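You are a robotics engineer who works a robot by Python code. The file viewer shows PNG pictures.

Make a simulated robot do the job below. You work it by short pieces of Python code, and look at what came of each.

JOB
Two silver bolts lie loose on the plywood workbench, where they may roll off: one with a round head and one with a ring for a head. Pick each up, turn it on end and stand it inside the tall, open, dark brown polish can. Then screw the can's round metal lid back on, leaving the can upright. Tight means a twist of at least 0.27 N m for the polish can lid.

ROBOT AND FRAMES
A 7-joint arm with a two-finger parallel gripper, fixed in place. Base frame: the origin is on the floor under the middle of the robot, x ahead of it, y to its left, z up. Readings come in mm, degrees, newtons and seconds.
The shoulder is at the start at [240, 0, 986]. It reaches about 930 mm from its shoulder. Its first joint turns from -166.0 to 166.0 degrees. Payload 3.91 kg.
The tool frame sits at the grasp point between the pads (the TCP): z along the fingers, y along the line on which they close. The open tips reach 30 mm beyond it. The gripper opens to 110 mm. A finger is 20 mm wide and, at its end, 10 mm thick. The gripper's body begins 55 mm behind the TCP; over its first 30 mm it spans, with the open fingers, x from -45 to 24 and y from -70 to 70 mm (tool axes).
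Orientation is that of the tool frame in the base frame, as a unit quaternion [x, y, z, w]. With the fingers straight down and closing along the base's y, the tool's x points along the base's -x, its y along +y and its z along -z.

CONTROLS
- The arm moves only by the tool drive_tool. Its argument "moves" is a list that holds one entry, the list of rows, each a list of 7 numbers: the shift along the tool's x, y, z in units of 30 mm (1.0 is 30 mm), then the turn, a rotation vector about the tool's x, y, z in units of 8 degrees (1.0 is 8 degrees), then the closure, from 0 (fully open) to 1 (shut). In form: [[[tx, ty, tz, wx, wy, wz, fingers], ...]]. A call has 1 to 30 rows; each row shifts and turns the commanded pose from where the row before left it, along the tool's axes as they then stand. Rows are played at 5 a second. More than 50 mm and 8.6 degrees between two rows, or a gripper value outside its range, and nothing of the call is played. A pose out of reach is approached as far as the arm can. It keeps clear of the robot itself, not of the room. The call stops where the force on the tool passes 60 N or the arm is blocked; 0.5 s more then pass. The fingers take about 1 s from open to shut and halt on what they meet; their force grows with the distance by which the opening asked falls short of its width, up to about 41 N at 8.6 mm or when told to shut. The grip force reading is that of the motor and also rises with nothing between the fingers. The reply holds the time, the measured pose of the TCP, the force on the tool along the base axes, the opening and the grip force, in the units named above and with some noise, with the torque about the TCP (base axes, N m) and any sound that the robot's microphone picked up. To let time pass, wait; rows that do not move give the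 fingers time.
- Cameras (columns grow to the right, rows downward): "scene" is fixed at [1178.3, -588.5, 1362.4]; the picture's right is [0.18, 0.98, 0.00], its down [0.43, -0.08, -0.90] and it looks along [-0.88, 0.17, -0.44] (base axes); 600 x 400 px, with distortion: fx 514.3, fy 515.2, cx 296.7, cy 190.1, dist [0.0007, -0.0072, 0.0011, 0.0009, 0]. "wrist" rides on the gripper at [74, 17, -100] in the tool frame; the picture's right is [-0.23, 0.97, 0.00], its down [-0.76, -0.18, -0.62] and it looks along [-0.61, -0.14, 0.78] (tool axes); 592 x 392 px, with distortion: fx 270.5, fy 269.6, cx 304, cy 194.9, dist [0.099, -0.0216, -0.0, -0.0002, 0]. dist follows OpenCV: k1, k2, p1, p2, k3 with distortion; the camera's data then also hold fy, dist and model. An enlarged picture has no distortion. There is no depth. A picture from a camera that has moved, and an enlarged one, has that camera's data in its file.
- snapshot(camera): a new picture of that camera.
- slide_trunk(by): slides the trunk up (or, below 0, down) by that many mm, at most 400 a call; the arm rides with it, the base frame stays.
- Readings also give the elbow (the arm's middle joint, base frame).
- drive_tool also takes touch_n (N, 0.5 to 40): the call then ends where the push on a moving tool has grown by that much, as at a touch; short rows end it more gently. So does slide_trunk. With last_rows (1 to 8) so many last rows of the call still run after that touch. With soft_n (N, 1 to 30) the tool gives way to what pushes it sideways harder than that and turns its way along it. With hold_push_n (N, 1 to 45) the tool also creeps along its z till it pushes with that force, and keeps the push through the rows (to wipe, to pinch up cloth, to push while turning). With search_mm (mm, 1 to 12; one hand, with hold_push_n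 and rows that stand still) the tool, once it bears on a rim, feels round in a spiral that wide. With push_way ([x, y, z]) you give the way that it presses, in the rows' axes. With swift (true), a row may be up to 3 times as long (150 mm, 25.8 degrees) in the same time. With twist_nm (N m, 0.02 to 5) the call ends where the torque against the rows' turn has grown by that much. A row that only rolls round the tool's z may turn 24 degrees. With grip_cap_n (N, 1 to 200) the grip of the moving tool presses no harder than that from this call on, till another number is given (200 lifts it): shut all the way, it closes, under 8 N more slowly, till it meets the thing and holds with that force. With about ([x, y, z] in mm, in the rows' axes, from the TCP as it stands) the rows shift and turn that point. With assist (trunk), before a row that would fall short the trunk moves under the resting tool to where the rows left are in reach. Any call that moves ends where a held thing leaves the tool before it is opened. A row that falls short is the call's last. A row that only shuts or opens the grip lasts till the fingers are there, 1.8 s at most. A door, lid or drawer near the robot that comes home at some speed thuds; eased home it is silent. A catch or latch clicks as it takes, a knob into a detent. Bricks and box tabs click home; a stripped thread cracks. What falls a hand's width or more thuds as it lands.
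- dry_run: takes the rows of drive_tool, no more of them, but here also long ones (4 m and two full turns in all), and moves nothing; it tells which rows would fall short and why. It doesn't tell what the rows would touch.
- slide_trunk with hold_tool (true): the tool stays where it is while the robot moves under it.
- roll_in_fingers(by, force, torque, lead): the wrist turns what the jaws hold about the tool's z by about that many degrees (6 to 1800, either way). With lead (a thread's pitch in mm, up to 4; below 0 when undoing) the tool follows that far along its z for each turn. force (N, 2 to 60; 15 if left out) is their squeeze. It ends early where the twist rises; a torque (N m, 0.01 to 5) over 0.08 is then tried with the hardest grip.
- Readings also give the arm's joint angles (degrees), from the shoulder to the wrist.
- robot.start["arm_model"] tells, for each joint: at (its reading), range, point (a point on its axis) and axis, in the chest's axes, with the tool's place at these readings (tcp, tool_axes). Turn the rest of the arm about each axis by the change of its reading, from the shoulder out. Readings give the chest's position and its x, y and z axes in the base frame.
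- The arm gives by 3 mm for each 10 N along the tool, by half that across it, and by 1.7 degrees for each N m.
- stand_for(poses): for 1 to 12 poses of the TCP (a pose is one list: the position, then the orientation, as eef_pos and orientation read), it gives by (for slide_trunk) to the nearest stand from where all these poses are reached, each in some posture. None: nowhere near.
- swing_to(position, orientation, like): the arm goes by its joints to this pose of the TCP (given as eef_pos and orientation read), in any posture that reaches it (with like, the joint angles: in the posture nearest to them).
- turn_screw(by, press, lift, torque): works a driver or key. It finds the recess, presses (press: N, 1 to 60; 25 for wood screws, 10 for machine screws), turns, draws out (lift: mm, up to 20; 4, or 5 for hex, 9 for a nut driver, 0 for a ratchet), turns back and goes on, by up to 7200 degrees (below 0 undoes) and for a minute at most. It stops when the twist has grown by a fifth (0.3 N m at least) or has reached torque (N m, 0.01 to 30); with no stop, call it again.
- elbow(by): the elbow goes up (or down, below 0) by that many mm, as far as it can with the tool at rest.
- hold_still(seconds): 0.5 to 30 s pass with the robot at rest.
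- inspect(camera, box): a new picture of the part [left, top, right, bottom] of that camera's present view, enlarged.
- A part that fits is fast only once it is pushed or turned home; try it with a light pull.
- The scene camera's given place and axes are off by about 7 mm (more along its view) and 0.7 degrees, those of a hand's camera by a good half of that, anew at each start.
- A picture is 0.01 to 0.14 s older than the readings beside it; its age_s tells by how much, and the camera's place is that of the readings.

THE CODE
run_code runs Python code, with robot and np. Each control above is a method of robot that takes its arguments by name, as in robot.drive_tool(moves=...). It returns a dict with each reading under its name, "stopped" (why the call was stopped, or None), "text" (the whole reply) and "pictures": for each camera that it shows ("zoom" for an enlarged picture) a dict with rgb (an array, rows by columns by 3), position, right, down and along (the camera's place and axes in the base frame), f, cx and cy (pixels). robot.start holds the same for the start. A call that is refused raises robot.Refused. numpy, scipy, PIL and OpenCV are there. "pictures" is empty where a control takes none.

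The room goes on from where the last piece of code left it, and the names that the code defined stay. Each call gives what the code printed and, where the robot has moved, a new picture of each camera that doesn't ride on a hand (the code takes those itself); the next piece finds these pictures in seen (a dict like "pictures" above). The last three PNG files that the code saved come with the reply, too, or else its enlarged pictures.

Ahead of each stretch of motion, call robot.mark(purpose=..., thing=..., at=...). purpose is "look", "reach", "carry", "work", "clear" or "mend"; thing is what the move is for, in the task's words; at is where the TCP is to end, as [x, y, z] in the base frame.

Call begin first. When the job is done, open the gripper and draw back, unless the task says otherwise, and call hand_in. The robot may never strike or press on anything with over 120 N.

Request:
begin()

```text
The code runs in /workdir/runs/start0.
t: 0.0
eef_pos: [93.1, -487.2, 1138.6]
orientation: [0.0, 1.0, 0.0, 0.0]
force: [-0.4, 0.2, -0.1]
wrist_torque: [-0.04, 0.0, 0.06]
grip_width: 110.2
grasp_force: 0.1
joint angles: [63.6, 120.3, 70.6, 72.7, 64.1, 115.1, 32.6]
elbow: [347.0, -290.8, 1177.1]
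trunk travel left (down, up): [-501.0, 182.0]
chest position: [139.8, -0.3, 985.6]
chest axes: [[1.0, 0.0, 0.0], [0.0, 1.0, 0.0], [0.0, 0.0, 1.0]]
at 0 s; pictures: scene
```

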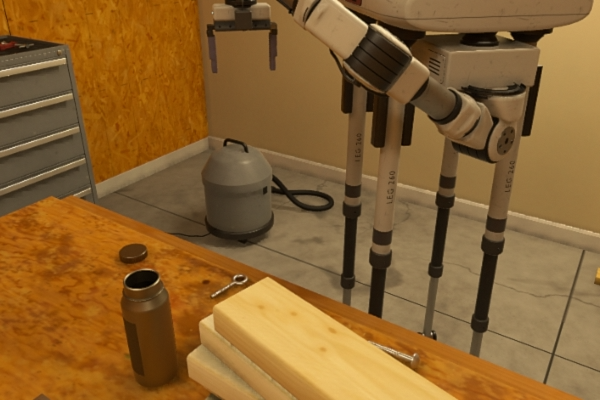

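```python
import numpy as np, cv2
from PIL import Image
print({k:v for k,v in robot.start.items() if k!='pictures'})
p=robot.start['pictures']['scene']
print({k:v for k,v in p.items() if k!='rgb'})
Image.fromarray(p['rgb']).resize((1500,1000),Image.LANCZOS).save('s0.png')
z1=robot.inspect(camera='scene',box=[90,225,270,400])
z2=robot.inspect(camera='scene',box=[340,315,460,395])
for i,z in enumerate([z1,z2]):
    q=z['pictures']['zoom']; print(q['rgb'].shape,{k:v for k,v in q.items() if k!='rgb'})
    Image.fromarray(q['rgb']).save(f'z{i}.png')
```

```text
{'stopped': None, 'text': 't: 0.0\neef_pos: [93.1, -487.2, 1138.6]\norientation: [0.0, 1.0, 0.0, 0.0]\nforce: [-0.4, 0.2, -0.1]\nwrist_torque: [-0.04, 0.0, 0.06]\ngrip_width: 110.2\ngrasp_force: 0.1\njoint angles: [63.6, 120.3, 70.6, 72.7, 64.1, 115.1, 32.6]\nelbow: [347.0, -290.8, 1177.1]\ntrunk travel left (down, up): [-501.0, 182.0]\nchest position: [139.8, -0.3, 985.6]\nchest axes: [[1.0, 0.0, 0.0], [0.0, 1.0, 0.0], [0.0, 0.0, 1.0]]', 't': 0.0, 'eef_pos': [93.1, -487.2, 1138.6], 'orientation': [0.0, 1.0, 0.0, 0.0], 'force': [-0.4, 0.2, -0.1], 'wrist_torque': [-0.04, 0.0, 0.06], 'grip_width': 110.2, 'grasp_force': 0.1, 'joint angles': [63.6, 120.3, 70.6, 72.7, 64.1, 115.1, 32.6], 'elbow': [347.0, -290.8, 1177.1], 'trunk travel left (down, up)': [-501.0, 182.0], 'chest position': [139.8, -0.3, 985.6], 'chest axes': [[1.0, 0.0, 0.0], [0.0, 1.0, 0.0], [0.0, 0.0, 1.0]], 'arm_model': {'at': [63.56, 120.27, 70.58, 72.68, 64.05, 115.1, 32.6], 'range': [[-164.0, 164.0], [-66.0, 124.0], [-147.0, 147.0], [2.0, 147.0], [-164.0, 164.0], [-115.0, 115.0], [-172.0, 172.0]], 'point': [[100.0, 0.0, 100.0], [100.0, 0.0, 0.0], [141.5, -83.5, 54.4], [206.0, -287.9, 191.6], [140.7, -367.3, 254.4], [-46.0, -486.8, 358.3], [-46.1, -486.7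, 288.3]], 'axis': [[0.0, 0.0, -1.0], [-0.8954, -0.4452, 0.0], [0.3845, -0.7734, 0.504], [-0.0861, -0.5737, -0.8145], [-0.7629, -0.4878, 0.4243], [0.5385, -0.8426, -0.0006], [-0.0004, 0.0005, -1.0]], 'slides': [False, False, False, False, False, False, False], 'tcp': [-46.1, -486.7, 153.3], 'tool_axes': [[-1.0, 0.0004, 0.0004], [0.0004, 1.0, 0.0005], [-0.0004, 0.0005, -1.0]]}}
{'position': array([1178.3, -588.5, 1362.4]), 'right': array([0.1836, 0.983 , 0.    ]), 'down': array([ 0.4304, -0.0804, -0.899 ]), 'along': array([-0.8837,  0.1651, -0.4379]), 'f': 514.3, 'cx': 296.7, 'cy': 190.1, 'fy': 515.2, 'dist': array([ 0.0007, -0.0072,  0.0011,  0.0009,  0.    ]), 'model': 'radial', 'age_s': 0.105}
(396, 600, 3) {'position': array([1178.3, -588.5, 1362.4]), 'right': array([0.1836, 0.983 , 0.    ]), 'down': array([ 0.4304, -0.0804, -0.899 ]), 'along': array([-0.8837,  0.1651, -0.4379]), 'f': 1165.3, 'cx': 564.6, 'cy': -78.9, 'age_s': 0.105}
(396, 600, 3) {'position': array([1178.3, -588.5, 1362.4]), 'right': array([0.1836, 0.983 , 0.    ]), 'down': array([ 0.4304, -0.0804, -0.899 ]), 'along': array([-0.8837,  0.1651, -0.4379]), 'f': 2549.8, 'cx': -211.3, 'cy': -617.1, 'age_s': 0.105}
at 0 s; pictures: s0.png, z0.png, z1.png
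```

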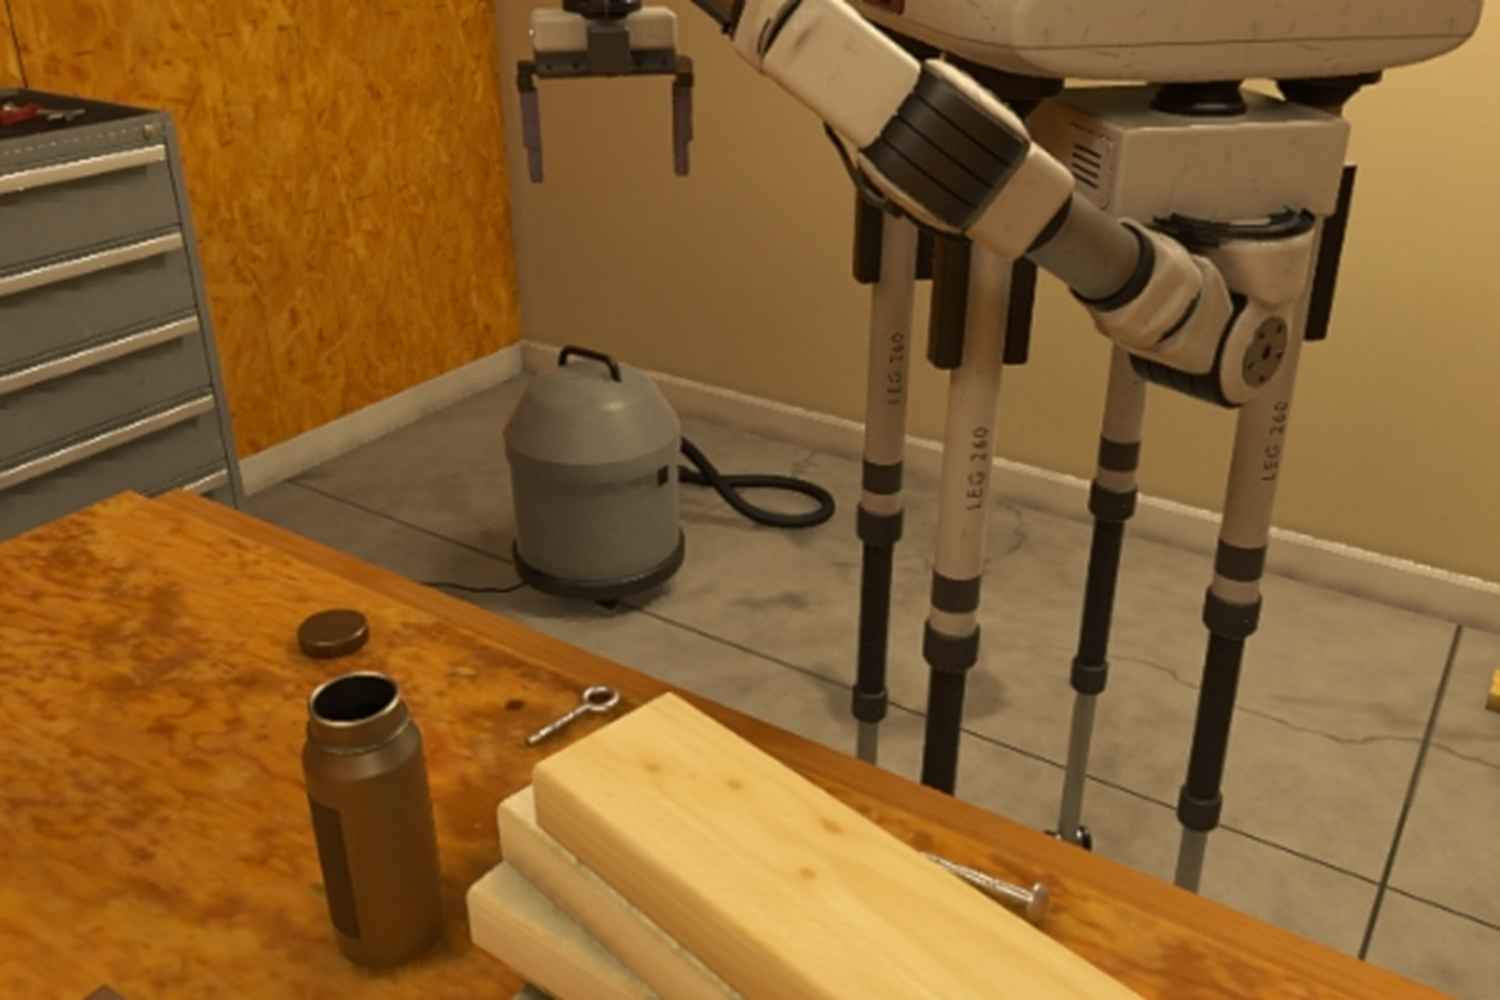

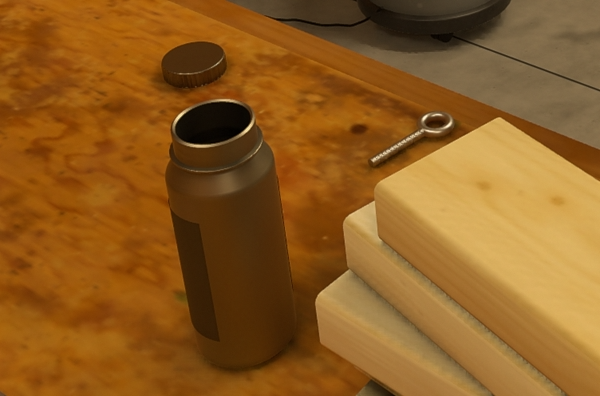

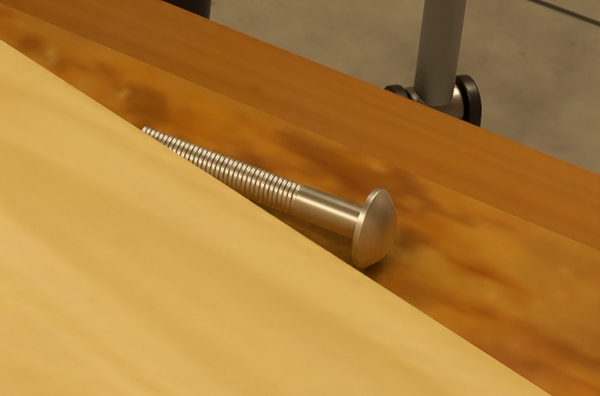

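```python
w0=robot.snapshot(camera='wrist')['pictures']['wrist']
print({k:v for k,v in w0.items() if k!='rgb'})
Image.fromarray(w0['rgb']).resize((1480,980),Image.LANCZOS).save('w0.png')
```

```text
{'position': array([  20.7, -468.7, 1238.1]), 'right': array([ 2.268e-01,  9.740e-01, -1.000e-04]), 'down': array([ 0.7623, -0.1774,  0.6225]), 'along': array([ 0.6062, -0.1414, -0.7827]), 'f': 270.5, 'cx': 304.0, 'cy': 194.9, 'fy': 269.6, 'dist': array([ 0.099 , -0.0216, -0.    , -0.0002,  0.    ]), 'model': 'radial', 'age_s': 0.106}
at 0 s; pictures: w0.png
```

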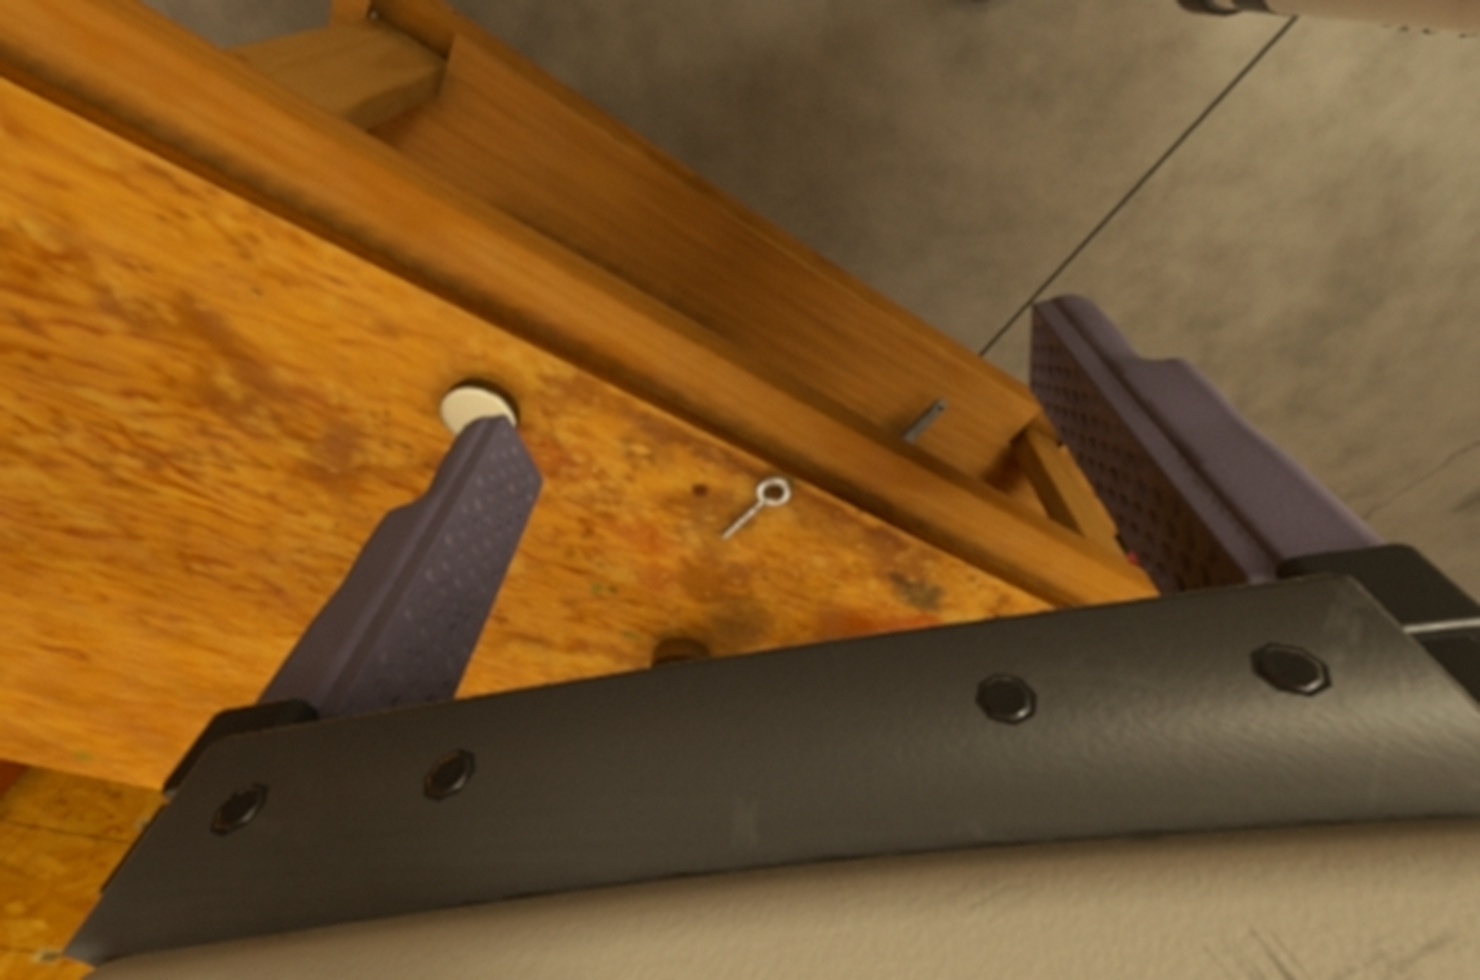

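```python
from scipy.spatial.transform import Rotation as Rot
def ray(p,u,v):
    f=p['f']; fy=p.get('fy',f)
    if 'dist' in p and p['dist'] is not None:
        K=np.array([[f,0,p['cx']],[0,fy,p['cy']],[0,0,1.]])
        x,y=cv2.undistortPointsIter(np.array([[[u,v]]],float),K,np.array(p['dist'],float),None,None,(cv2.TERM_CRITERIA_COUNT|cv2.TERM_CRITERIA_EPS,100,1e-9))[0,0]
    else:
        x=(u-p['cx'])/f; y=(v-p['cy'])/fy
    d=x*np.array(p['right'])+y*np.array(p['down'])+np.array(p['along'])
    return np.array(p['position'],float), d/np.linalg.norm(d)
def onz(p,u,v,z):
    o,d=ray(p,u,v); return o+d*(z-o[2])/d[2]
def tri(*rs):
    A=np.zeros((3,3));b=np.zeros(3)
    for o,d in rs:
        M=np.eye(3)-np.outer(d,d);A+=M;b+=M@o
    X=np.linalg.solve(A,b)
    return X,[float(np.linalg.norm(np.cross(X-o,d))) for o,d in rs]
def proj(p,X):
    X=np.atleast_2d(np.array(X,float))-np.array(p['position'])
    x=X@np.array(p['right'])/(X@np.array(p['along']));y=X@np.array(p['down'])/(X@np.array(p['along']))
    if 'dist' in p:
        k1,k2,p1,p2,k3=p['dist'];r2=x*x+y*y;s=1+k1*r2+k2*r2*r2+k3*r2**3
        x,y=x*s+2*p1*x*y+p2*(r2+2*x*x),y*s+p1*(r2+2*y*y)+2*p2*x*y
    return np.c_[p['f']*x+p['cx'],p.get('fy',p['f'])*y+p['cy']]
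def zoom(cam,box,name=None,scale=2):
    q=robot.inspect(camera=cam,box=box)['pictures']['zoom']
    if name: save(q,name,scale)
    return q
def save(q,name,scale=2):
    im=Image.fromarray(q['rgb']); im.resize((int(im.width*scale),int(im.height*scale)),Image.LANCZOS).save(name)
np.set_printoptions(precision=2,suppress=True)
za=zoom('scene',[185,255,275,315],'a.png')
zb=zoom('wrist',[260,172,350,232],'b.png')
zc=zoom('scene',[95,235,200,305],'c.png')
print(za['rgb'].shape,zb['rgb'].shape)
```

```text
(396, 600, 3) (393, 592, 3)
at 0 s; pictures: a.png, b.png, c.png
```

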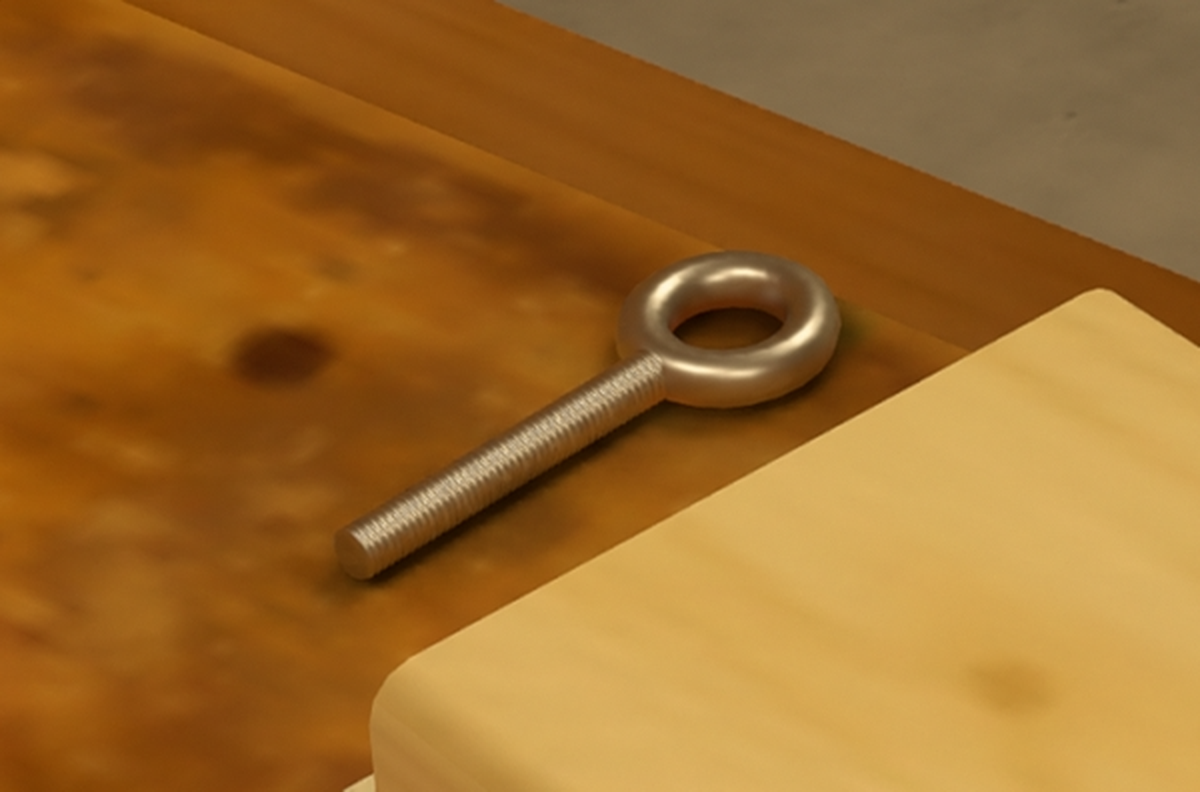

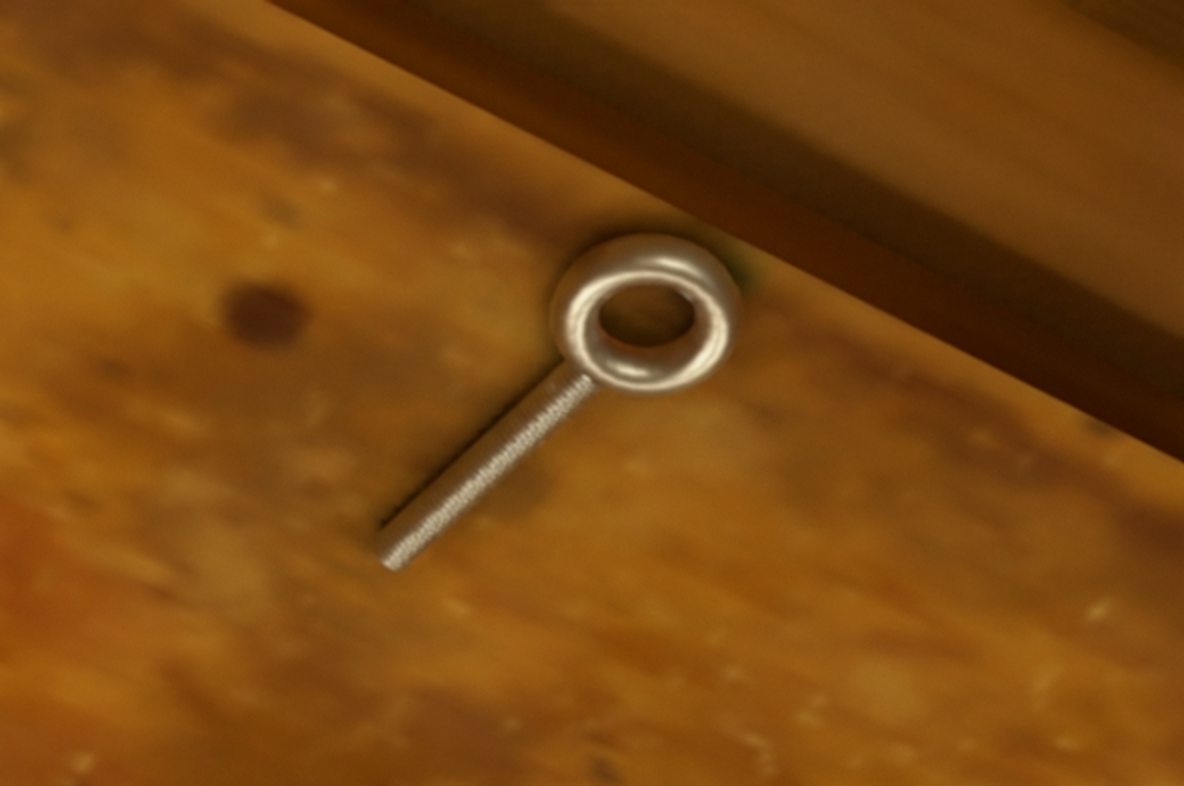

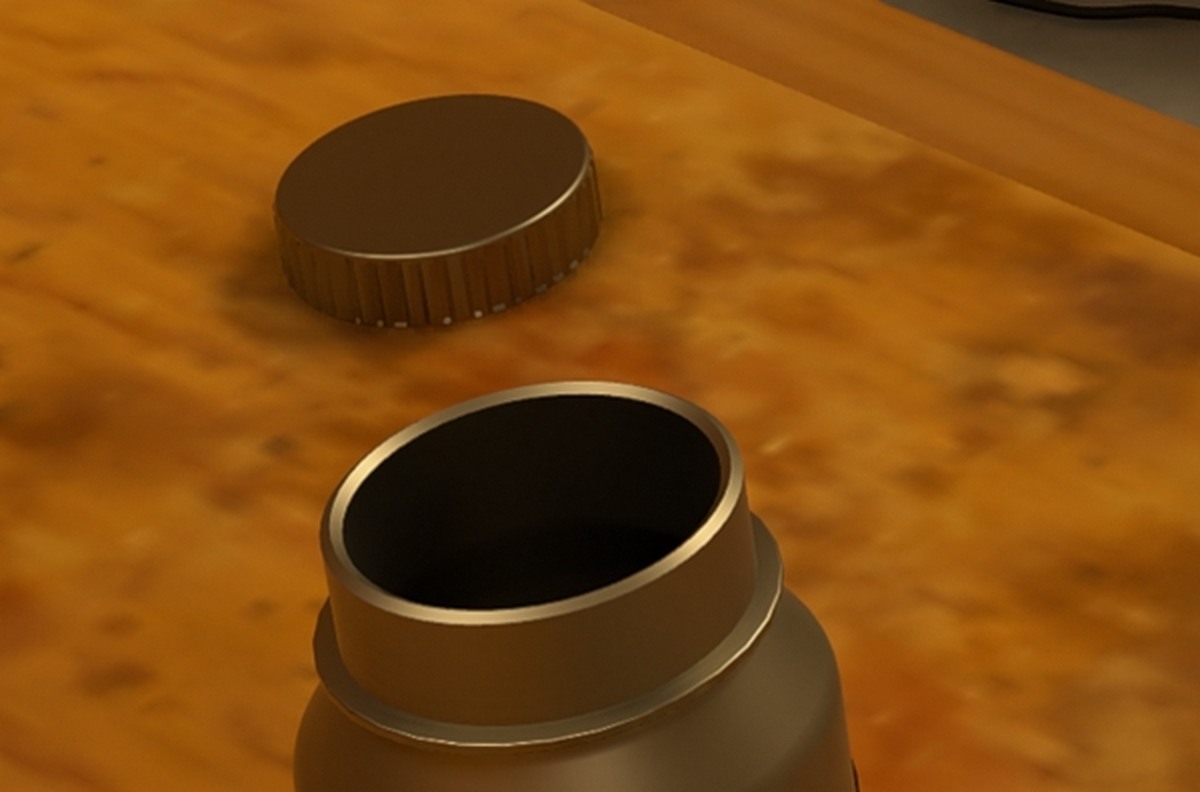

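```python
def R2(p,u,v,s=2): return ray(p,(u+.5)/s-.5,(v+.5)/s-.5)
def Z2(p,u,v,z,s=2): return onz(p,(u+.5)/s-.5,(v+.5)/s-.5,z)
print('knot',tri(R2(za,282,356),R2(zb,264,315)))
print('ring',tri(R2(za,728,328),R2(zb,646,314)))
print('tip',tri(R2(za,352,553),R2(zb,386,556)))
s0=robot.start['pictures']['scene']
print('lid',tri(R2(zc,433,176),R2(w0,477,412,2.5)))
zd=zoom('scene',[85,262,215,398],'a.png')
ze=zoom('wrist',[155,140,230,190],'b.png')
zf=zoom('wrist',[230,220,330,286],'c.png')
```

```text
knot (array([ 365.25, -606.71,  781.99]), [3.9760431634545292, 3.976043163454564])
ring (array([ 375.6 , -544.04,  786.42]), [3.767228965862567, 3.7672289658630063])
tip (array([ 418.13, -599.11,  786.49]), [3.2839172982166236, 3.2839172982166582])
lid (array([ 245.8 , -749.19,  791.47]), [5.186128757425831, 5.186128757425625])
at 0 s; pictures: a.png, b.png, c.png
```

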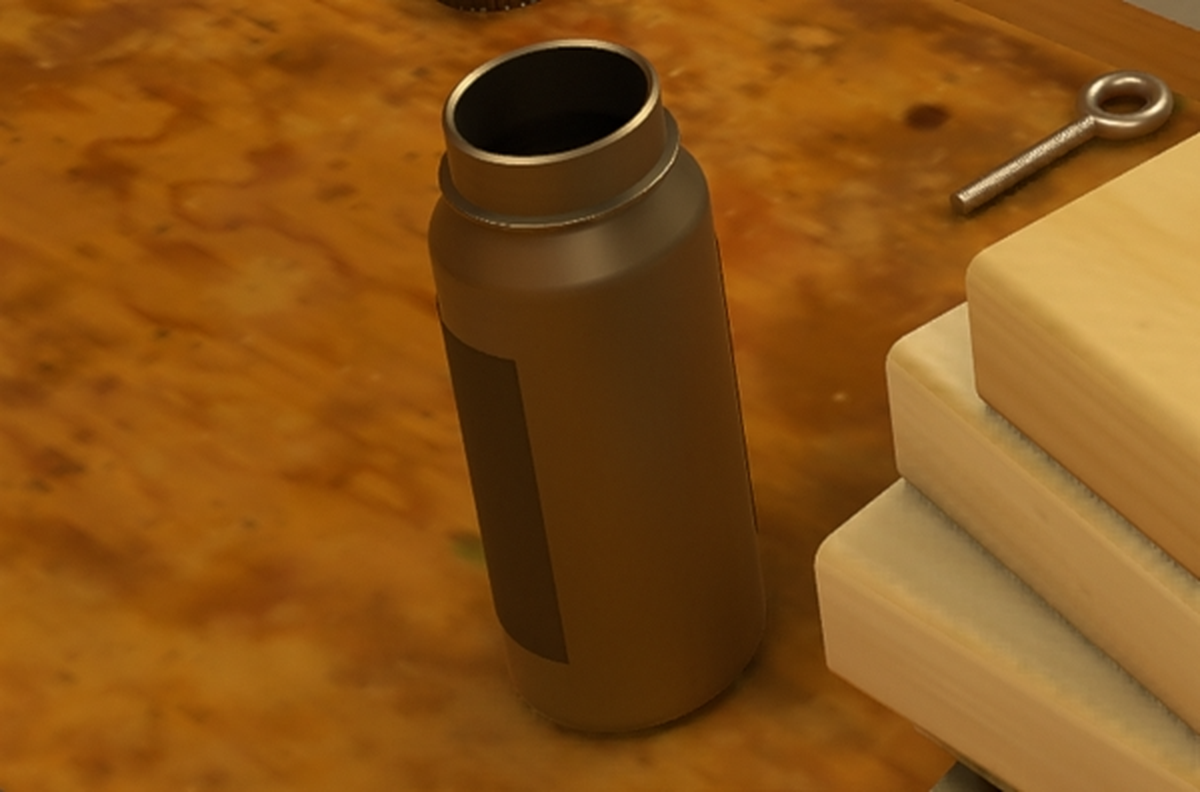

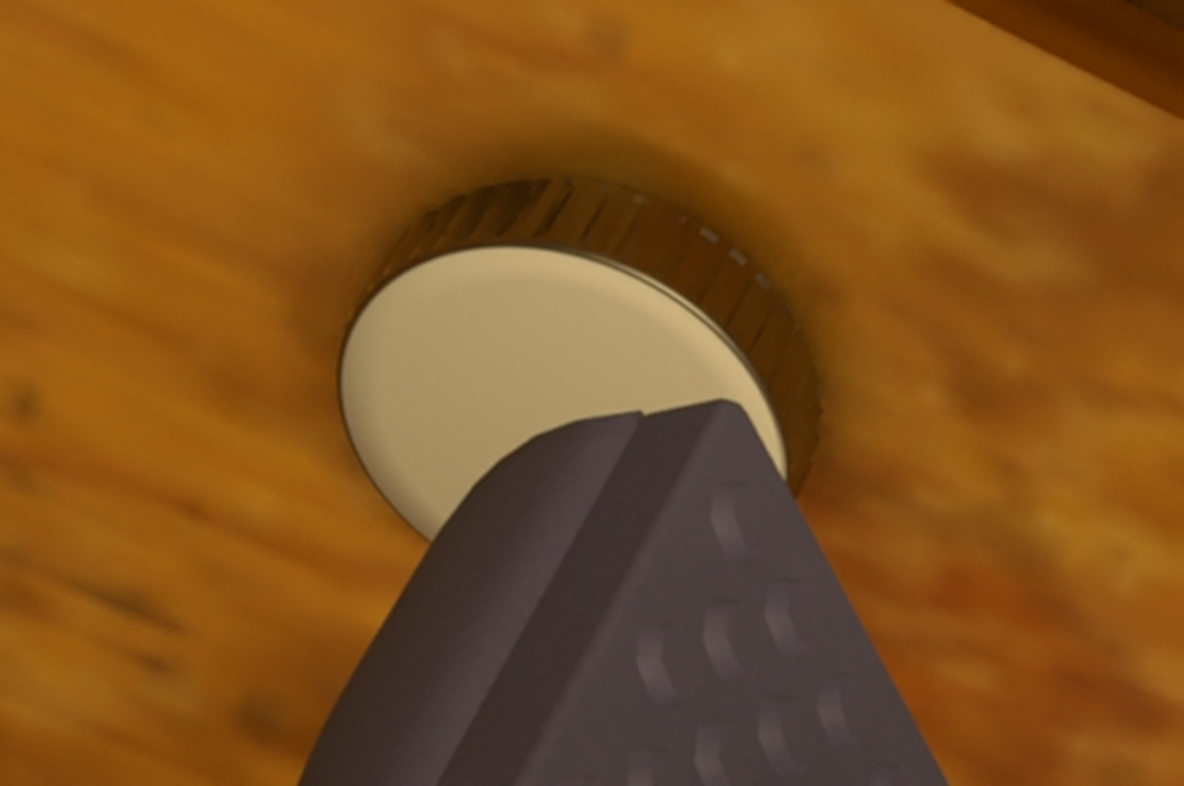

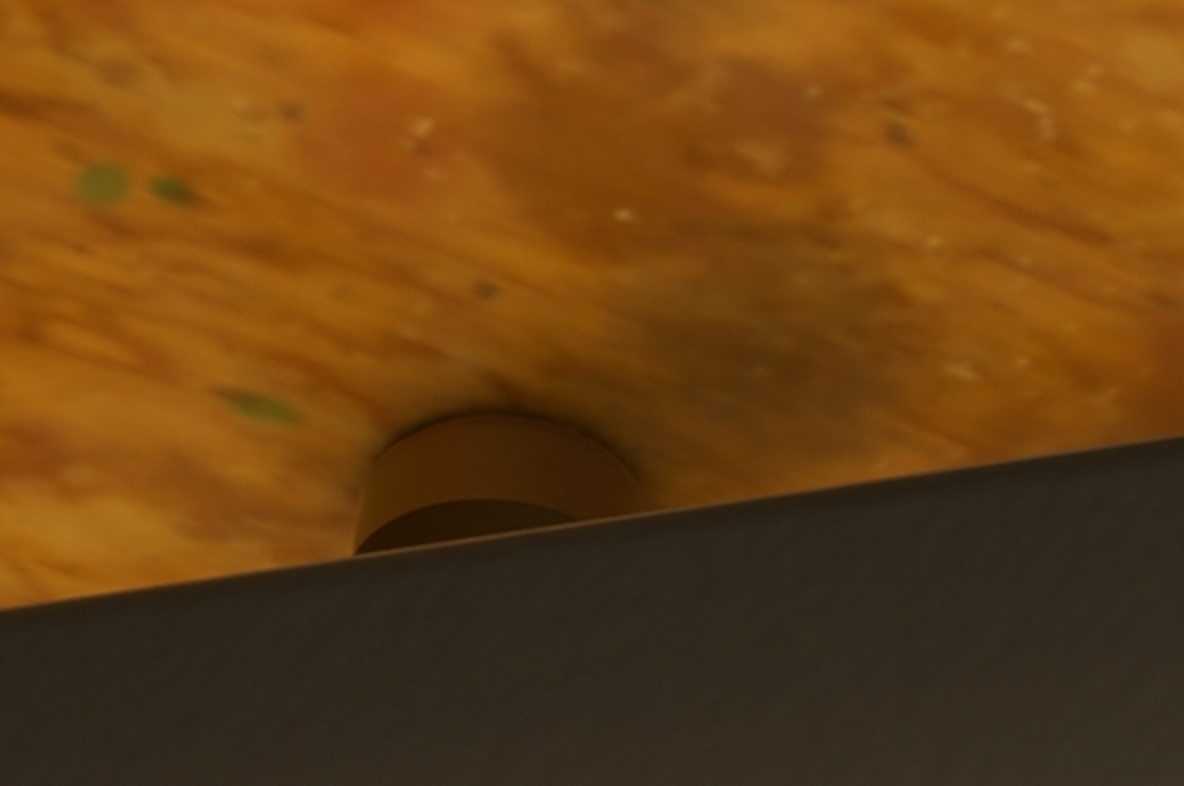

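```python
from scipy.optimize import least_squares
ZT=782
def circ(P):
    P=np.array(P)[:,:2]
    r=least_squares(lambda c:np.linalg.norm(P-c[:2],axis=1)-c[2],[*P.mean(0),20]);return r.x,np.abs(r.fun).max()
print('base',circ([Z2(zd,u,v,ZT) for u,v in [(520,697),(560,724),(620,733),(680,719),(730,688),(762,640)]]))
print('base w',circ([Z2(zf,u,v,ZT) for u,v in [(375,460),(420,428),(490,413),(560,424),(610,451),(636,480)]]))
rimpts=[(322,535),(345,476),(420,420),(500,390),(585,380),(680,395),(735,440),(742,490),(690,560),(600,608),(490,627),(400,615),(340,580)]
for z in (900,920,930,940,950): print(z,circ([Z2(zc,u,v,z) for u,v in rimpts]))
lidpts=[(276,205),(300,158),(370,113),(470,94),(550,108),(590,150),(560,205),(480,245),(390,258),(310,244)]
for z in (792,798): print('lid',z,circ([Z2(zc,u,v,z) for u,v in lidpts]), circ([Z2(ze,u,v,z) for u,v in [(432,540),(370,470),(340,380),(380,290),(500,246),(620,264),(720,330),(775,410),(788,470)]]))
q=z2['pictures']['zoom']
print('bolt2 head',onz(q,372,228,ZT+11),'shaft',onz(q,296,200,ZT+9),onz(q,142,140,ZT+5), onz(q,380,188,ZT+22),onz(q,362,268,ZT+3))
for zz in (860,880,900):
  print('top board',zz,[Z2(s0,u,v,zz,2.5) for u,v in [(535,765),(668,692),(1140,998)]])
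print('edge',[Z2(s0,u,v,ZT,2.5) for u,v in [(130,492),(640,705),(1290,998),(180,490),(1450,995)]])
print('edge w',[Z2(w0,u,v,ZT,2.5) for u,v in [(0,78),(600,378),(1050,607)]])
print('low board',[Z2(zd,u,v,zz) for zz in (820,858) for u,v in [(818,550),(828,668),(888,350),(900,475),(968,262),(978,395)]])
```

```text
base (array([ 575.82, -689.33,   31.92]), np.float64(0.36352094799283563))
base w (array([ 578.37, -684.67,   31.33]), np.float64(0.2235161741839775))
900 (array([ 504.19, -701.65,   27.57]), np.float64(0.5125052151614078))
920 (array([ 533.35, -696.76,   26.37]), np.float64(0.4903380317750603))
930 (array([ 547.93, -694.31,   25.78]), np.float64(0.47925444002525097))
940 (array([ 562.51, -691.86,   25.18]), np.float64(0.468170848333493))
950 (array([ 577.08, -689.42,   24.59]), np.float64(0.457087256608002))
lid 792 (array([ 241.57, -754.05,   27.14]), np.float64(0.615767941707773)) (array([ 251.19, -744.39,   26.66]), np.float64(0.33567662251482133))
lid 798 (array([ 251.42, -752.3 ,   26.85]), np.float64(0.6092907191029937)) (array([ 248.09, -740.68,   26.3 ]), np.float64(0.3311618058376986))
bolt2 head [ 637.39 -307.36  793.  ] shaft [ 620.08 -324.9   791.  ] [ 581.98 -362.02  787.  ] [ 632.69 -304.05  804.  ] [ 644.75 -312.71  785.  ]
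top board 860 [array([ 536.59, -597.62,  860.  ]), array([ 476.5 , -507.71,  860.  ]), array([ 769.06, -315.29,  860.  ])]
top board 880 [array([ 562.14, -597.25,  880.  ]), array([ 504.44, -510.92,  880.  ]), array([ 785.35, -326.17,  880.  ])]
top board 900 [array([ 587.68, -596.89,  900.  ]), array([ 532.38, -514.14,  900.  ]), array([ 801.64, -337.04,  900.  ])]
edge [array([ -70.87, -982.69,  782.  ]), array([ 380.18, -518.16,  782.  ]), array([ 720.97, -189.93,  782.  ]), array([ -66.23, -933.98,  782.  ]), array([735.65, -99.97, 782.  ])]
edge w [array([   0.45, -890.33,  782.  ]), array([ 242.34, -645.44,  782.  ]), array([ 583.91, -308.79,  782.  ])]
low board [array([ 594.23, -640.75,  820.  ]), array([ 633.76, -638.25,  820.  ]), array([ 521.99, -622.46,  820.  ]), array([ 571.2 , -620.21,  820.  ]), array([ 488.47, -599.69,  820.  ]), array([ 544.5 , -599.27,  820.  ]), array([ 635.15, -637.09,  858.  ]), array([ 671.91, -634.76,  858.  ]), array([ 567.97, -620.08,  858.  ]), array([ 613.74, -617.98,  858.  ]), array([ 536.8 , -598.91,  858.  ]), array([ 588.91, -598.51,  858.  ])]
at 0 s; pictures: none, as the robot has not moved
```

```python
def frame(z,x):
    z=np.array(z,float);z/=np.linalg.norm(z);x=np.array(x,float);x-=z*(x@z);x/=np.linalg.norm(x)
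    return np.c_[x,np.cross(z,x),z]
def quat(R): return Rot.from_matrix(R).as_quat().tolist()
for tilt in (0,8,12,16,20,25):
    h=np.array([.44,-.9,0]);a=np.radians(tilt)
    z=h*np.sin(a)+np.array([0,0,-np.cos(a)])
    R=frame(z,-h)
    P=np.array([577,-687,945])-25*R[:,2]
    print(tilt,robot.stand_for(poses=[[*P.tolist(),*quat(R)]])['text'])
g=zoom('scene',[180,0,300,80],'a.png')
fl=zoom('wrist',[140,150,260,230],'b.png')
fr=zoom('wrist',[380,105,500,185],'c.png')
R0=Rot.from_quat(robot.start['orientation']).as_matrix();P0=np.array(robot.start['eef_pos'])
for q in (g,fl,fr):
    print([ (proj(q,P0+R0@np.array([x,y,30]))[0]*2+.5).round() for y in (-55,55) for x in (-10,10)])
```

```text
0 by: None
8 by: None
12 by: None
16 by: None
20 by: None
25 by: 100.0
[array([440., 746.]), array([434., 724.]), array([957., 724.]), array([944., 702.])]
[array([719., 363.]), array([568.,  85.]), array([2576.,   -1.]), array([2575., -343.])]
[array([-1588.,   801.]), array([-1741.,   521.]), array([285., 434.]), array([285.,  89.])]
at 0 s; pictures: scene, a.png, b.png, c.png
```

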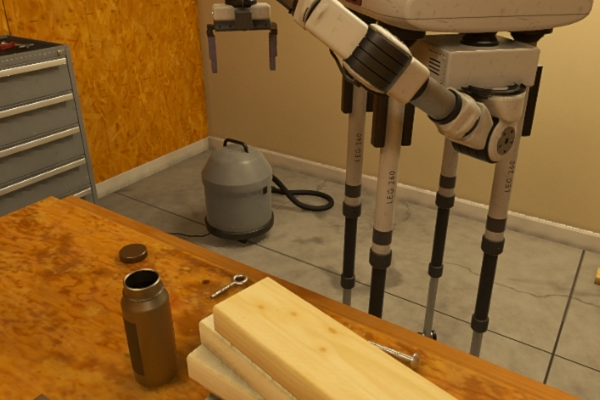

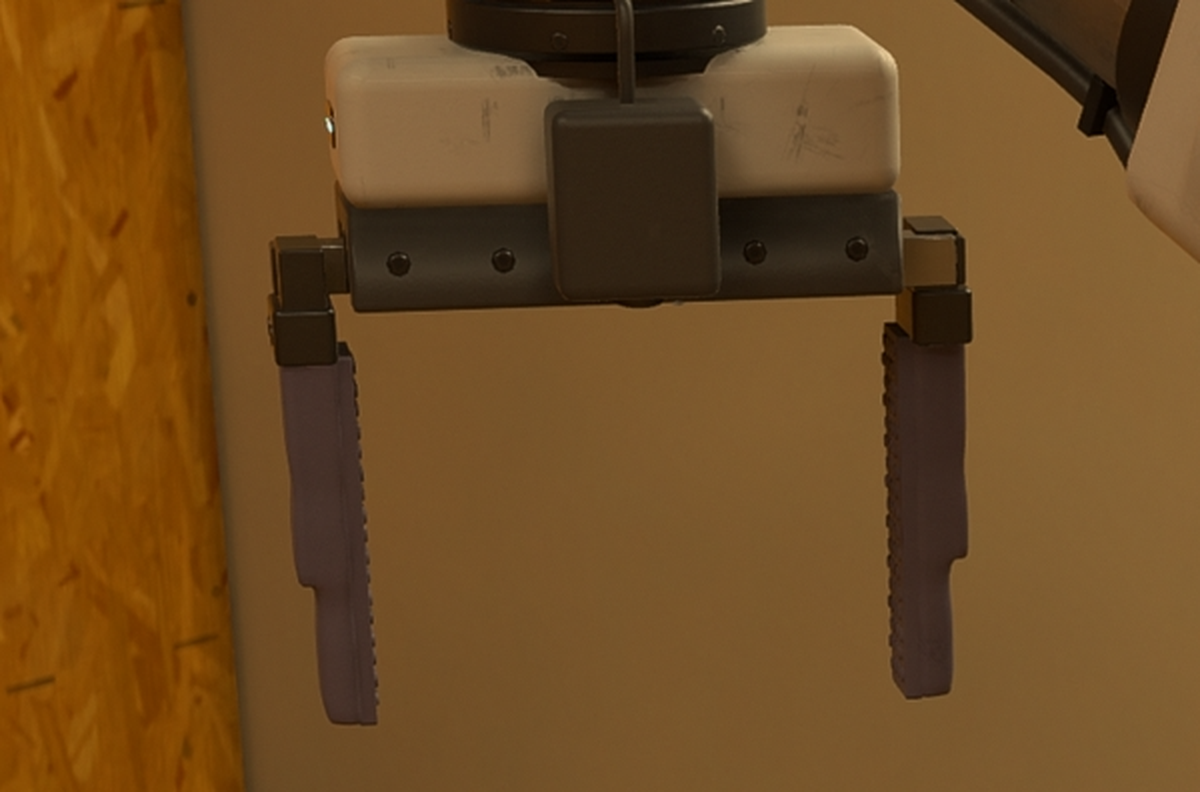

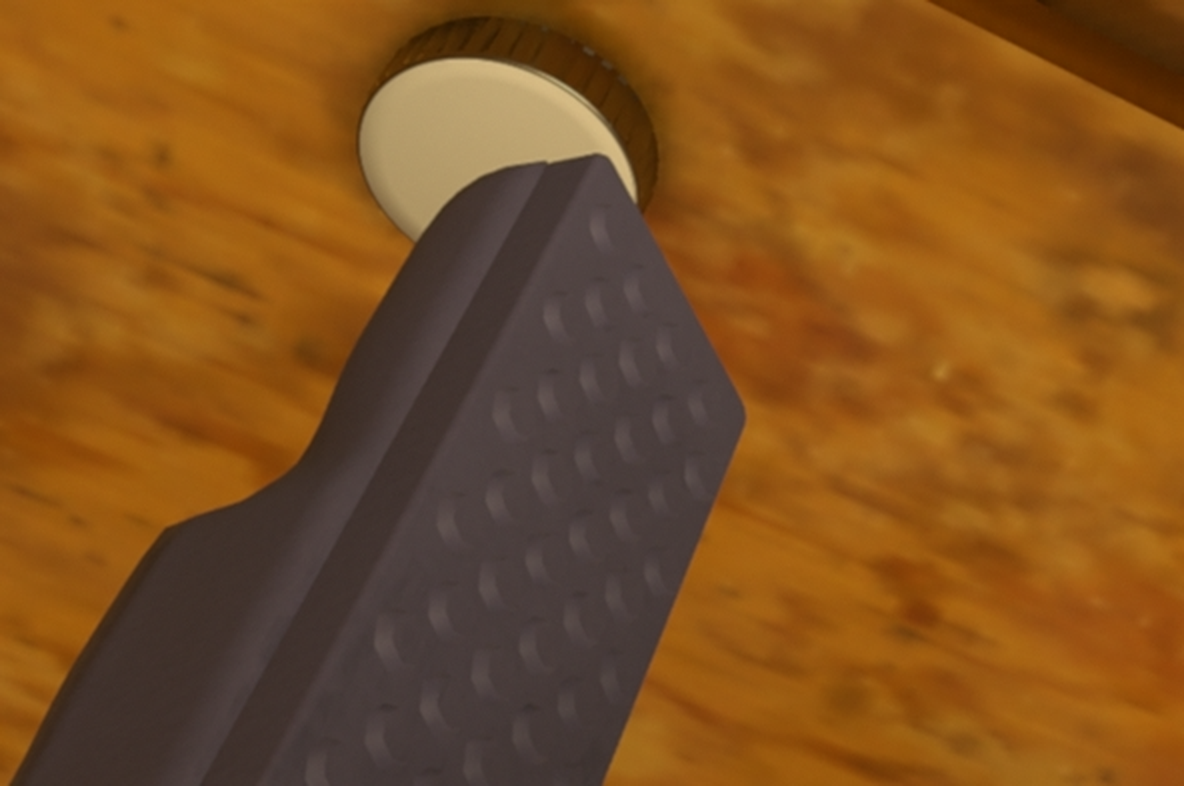

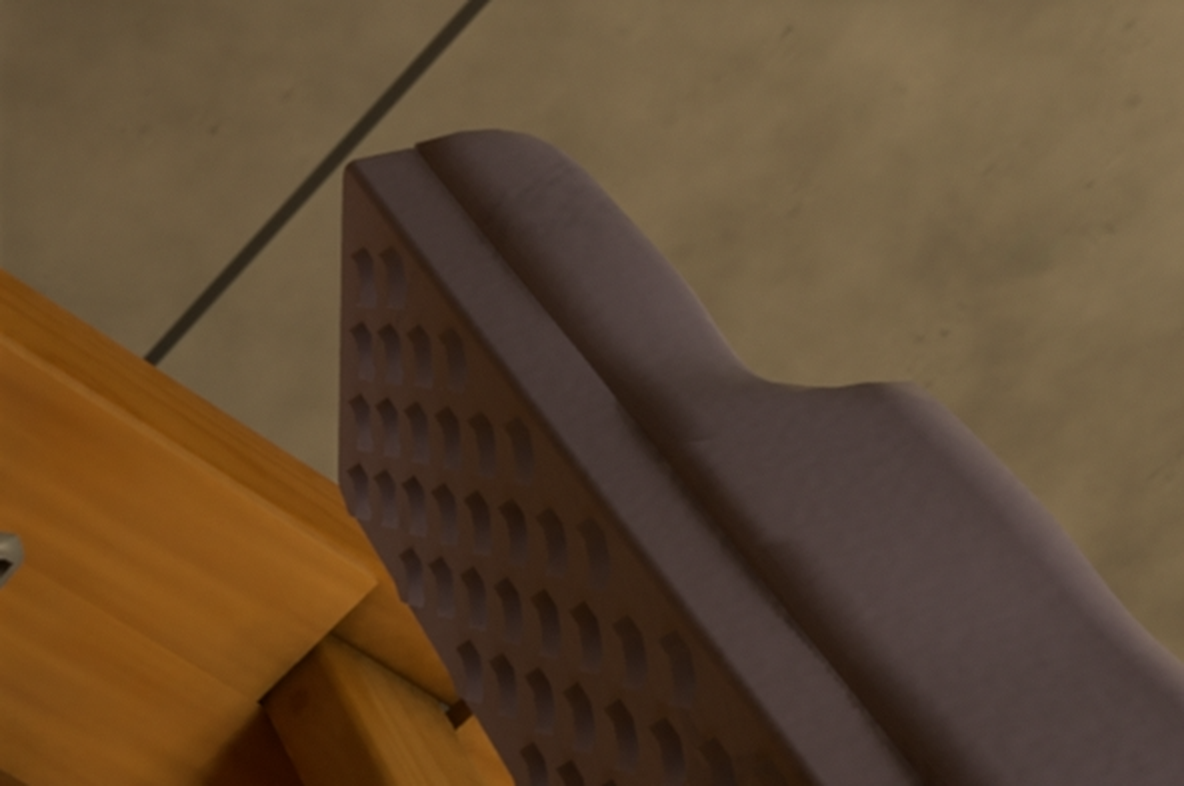

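```python
AM=robot.start['arm_model']
def fk(q,chest=(139.8,-0.3,985.6)):
    R=np.eye(3);t=np.zeros(3);pts=[]
    for i in range(7):
        p=np.array(AM['point'][i]);a=np.array(AM['axis'][i]);a=a/np.linalg.norm(a)
        pts.append(R@p+t+chest)
        Ri=Rot.from_rotvec(a*np.radians(q[i]-AM['at'][i])).as_matrix()
        t=t+R@(p-Ri@p);R=R@Ri
    return R@np.array(AM['tcp'])+t+chest, R@np.array(AM['tool_axes']).T, pts
print(fk(robot.start['joint angles'])[:2])
def row(Pa,Ra,Pb,Rb,g):
    return [*(Ra.T@(Pb-Pa)/30).tolist(),*(np.degrees(Rot.from_matrix(Ra.T@Rb).as_rotvec())/8).tolist(),float(g)]
for tilt in (0,12,16,20,25,30):
    h=np.array([.44,-.9,0]);a=np.radians(tilt)
    z=h*np.sin(a)+np.array([0,0,-np.cos(a)])
    R=frame(z,-h)
    P=np.array([577,-687,945])-25*R[:,2]
    r=robot.dry_run(moves=[[row(P0,R0,P,R,0)]])
    print(tilt,r['text'])
print({k:v for k,v in r.items() if k!='pictures'})
```

```text
(array([  93.41, -486.94, 1138.94]), array([[-1.,  0.,  0.],
       [ 0.,  1., -0.],
       [-0., -0., -1.]]))
0 would fall short: row 1 (row 1: the arm is stretched; short by 111.0 mm and 13.0 degrees; no clear posture reaches the last pose from here; with assist the robot looks for a place from which the rows are in reach)
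12 would fall short: row 1 (row 1: joint 7 at its end (1 is at the shoulder); short by 30.0 mm and 4.0 degrees; the last pose is in reach with the trunk moved by 100.0 mm; with assist the robot looks for a place from which the rows are in reach)
16 every row is in reach
20 every row is in reach
25 every row is in reach
30 every row is in reach
{'stopped': None, 'text': 'every row is in reach', 'every row is in reach': ''}
at 0 s; pictures: scene
```

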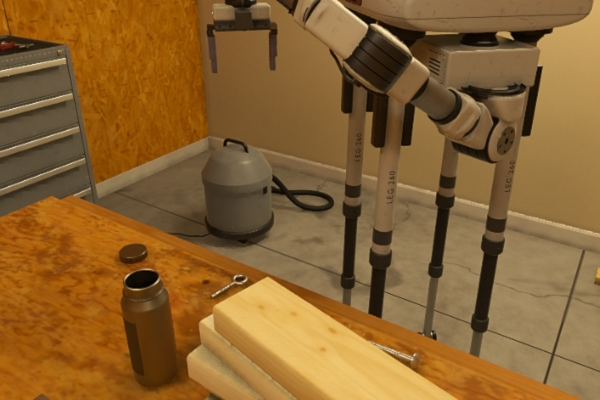

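```python
from scipy.spatial.transform import Slerp
UP=np.array([0,0,1.])
def hv(deg): return np.array([np.cos(np.radians(deg)),np.sin(np.radians(deg)),0])
def iksim(poses,q0,chest=(139.8,-0.3,985.6),n=12):
    q=np.array(q0,float);out=[]
    lo,hi=np.array(AM['range']).T
    for (Pa,Ra),(Pb,Rb) in zip(poses[:-1],poses[1:]):
        sl=Slerp([0,1],Rot.from_matrix([Ra,Rb]))
        for s in np.linspace(0,1,n+1)[1:]:
            P=Pa+(Pb-Pa)*s;R=sl(s).as_matrix()
            for it in range(12):
                p,r,_=fk(q,chest)
                e=np.r_[P-p,300*Rot.from_matrix(R@r.T).as_rotvec()]
                if np.linalg.norm(e)<.5:break
                J=np.zeros((6,7))
                for i in range(7):
                    qq=q.copy();qq[i]+=.1;p2,r2,_=fk(qq,chest)
                    J[:,i]=np.r_[p2-p,300*Rot.from_matrix(r2@r.T).as_rotvec()]/.1
                q=np.clip(q+J.T@np.linalg.solve(J@J.T+.05*np.eye(6),e),lo,hi)
        out.append((q.round(),round(np.linalg.norm(e),1),fk(q,chest)[2][3].round()))
    return out
def dry(poses,g=0):
    return robot.dry_run(moves=[[row(*a,*b,g) for a,b in zip(poses[:-1],poses[1:])]])['text']
tip=np.array([418,-599,786.]);b=np.array([375.6,-544,786])-tip;b/=np.linalg.norm(b);print(np.degrees(np.arctan2(b[1],b[0])))
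CAN=np.array([577,-685,950.])
for sgn in (-1,1):
  for hd in (-50,-30,-10):
    Rg=frame(-UP,sgn*b);Pg=tip+27*UP
    h=hv(hd);Rc=frame(h,-sgn*UP);Pc=CAN+13*UP-27*h
    ps=[(P0,R0),(Pg+100*UP,Rg),(Pg,Rg),(Pg+100*UP,Rg),(Pc+100*UP,Rc),(Pc,Rc)]
    print(sgn,hd,dry(ps))
    for o in iksim(ps,robot.start['joint angles']):print('   ',o)
```

```text
127.62895630448757
-1 -50 every row is in reach
    (array([ 39., 108.,  95.,  67.,  72.,  92., -54.]), np.float64(0.0), array([ 484., -244., 1092.]))
    (array([ 38., 101., 100.,  72.,  77.,  84., -56.]), np.float64(0.1), array([ 497., -247., 1046.]))
    (array([ 39., 108.,  95.,  67.,  72.,  92., -54.]), np.float64(0.1), array([ 484., -244., 1092.]))
    (array([  25.,  118.,  106.,   93.,  161.,   61., -108.]), np.float64(0.0), array([ 518., -167., 1146.]))
    (array([  35.,  122.,  130.,   94.,  164.,   63., -131.]), np.float64(7.3), array([ 484., -206., 1155.]))
-1 -30 every row is in reach
    (array([ 39., 108.,  95.,  67.,  72.,  92., -54.]), np.float64(0.0), array([ 484., -244., 1092.]))
    (array([ 38., 101., 100.,  72.,  77.,  84., -56.]), np.float64(0.1), array([ 497., -247., 1046.]))
    (array([ 39., 108.,  95.,  67.,  72.,  92., -54.]), np.float64(0.1), array([ 484., -244., 1092.]))
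    (array([  42.,  123.,  120.,   82.,  145.,   78., -110.]), np.float64(0.0), array([ 454., -231., 1165.]))
    (array([  44.,  114.,  125.,   83.,  152.,   82., -118.]), np.float64(0.1), array([ 464., -253., 1116.]))
-1 -10 every row is in reach
    (array([ 39., 108.,  95.,  67.,  72.,  92., -54.]), np.float64(0.0), array([ 484., -244., 1092.]))
    (array([ 38., 101., 100.,  72.,  77.,  84., -56.]), np.float64(0.1), array([ 497., -247., 1046.]))
    (array([ 39., 108.,  95.,  67.,  72.,  92., -54.]), np.float64(0.1), array([ 484., -244., 1092.]))
    (array([  58.,  118.,  131.,   60.,  134.,   91., -105.]), np.float64(0.0), array([ 392., -293., 1134.]))
    (array([  58.,  110.,  133.,   62.,  137.,   93., -114.]), np.float64(0.1), array([ 399., -309., 1087.]))
1 -50 every row is in reach
    (array([ 40.,  96.,  78.,  67.,  89., 104., 124.]), np.float64(0.0), array([ 492., -255., 1032.]))
    (array([ 38.,  88.,  83.,  72.,  94.,  96., 123.]), np.float64(0.1), array([ 502., -249.,  980.]))
    (array([ 40.,  96.,  78.,  67.,  89., 104., 124.]), np.float64(0.1), array([ 492., -255., 1032.]))
    (array([ 23., 107.,  94.,  93., 164.,  64.,  84.]), np.float64(14.1), array([ 546., -166., 1085.]))
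    (array([ 35., 122., 130.,  94., 164.,  63.,  49.]), np.float64(7.3), array([ 484., -206., 1155.]))
1 -30 every row is in reach
    (array([ 40.,  96.,  78.,  67.,  89., 104., 124.]), np.float64(0.0), array([ 492., -255., 1032.]))
    (array([ 38.,  88.,  83.,  72.,  94.,  96., 123.]), np.float64(0.1), array([ 502., -249.,  980.]))
    (array([ 40.,  96.,  78.,  67.,  89., 104., 124.]), np.float64(0.1), array([ 492., -255., 1032.]))
    (array([ 36., 110., 101.,  82., 160.,  85.,  82.]), np.float64(0.0), array([ 495., -229., 1100.]))
    (array([ 38., 104., 110.,  83., 164.,  86.,  72.]), np.float64(0.4), array([ 497., -243., 1062.]))
1 -10 every row is in reach
    (array([ 40.,  96.,  78.,  67.,  89., 104., 124.]), np.float64(0.0), array([ 492., -255., 1032.]))
    (array([ 38.,  88.,  83.,  72.,  94.,  96., 123.]), np.float64(0.1), array([ 502., -249.,  980.]))
    (array([ 40.,  96.,  78.,  67.,  89., 104., 124.]), np.float64(0.1), array([ 492., -255., 1032.]))
    (array([ 52., 110., 112.,  60., 151.,  97.,  82.]), np.float64(0.0), array([ 423., -292., 1095.]))
    (array([ 53., 102., 115.,  62., 154.,  98.,  74.]), np.float64(0.1), array([ 430., -302., 1046.]))
at 0 s; pictures: scene
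```

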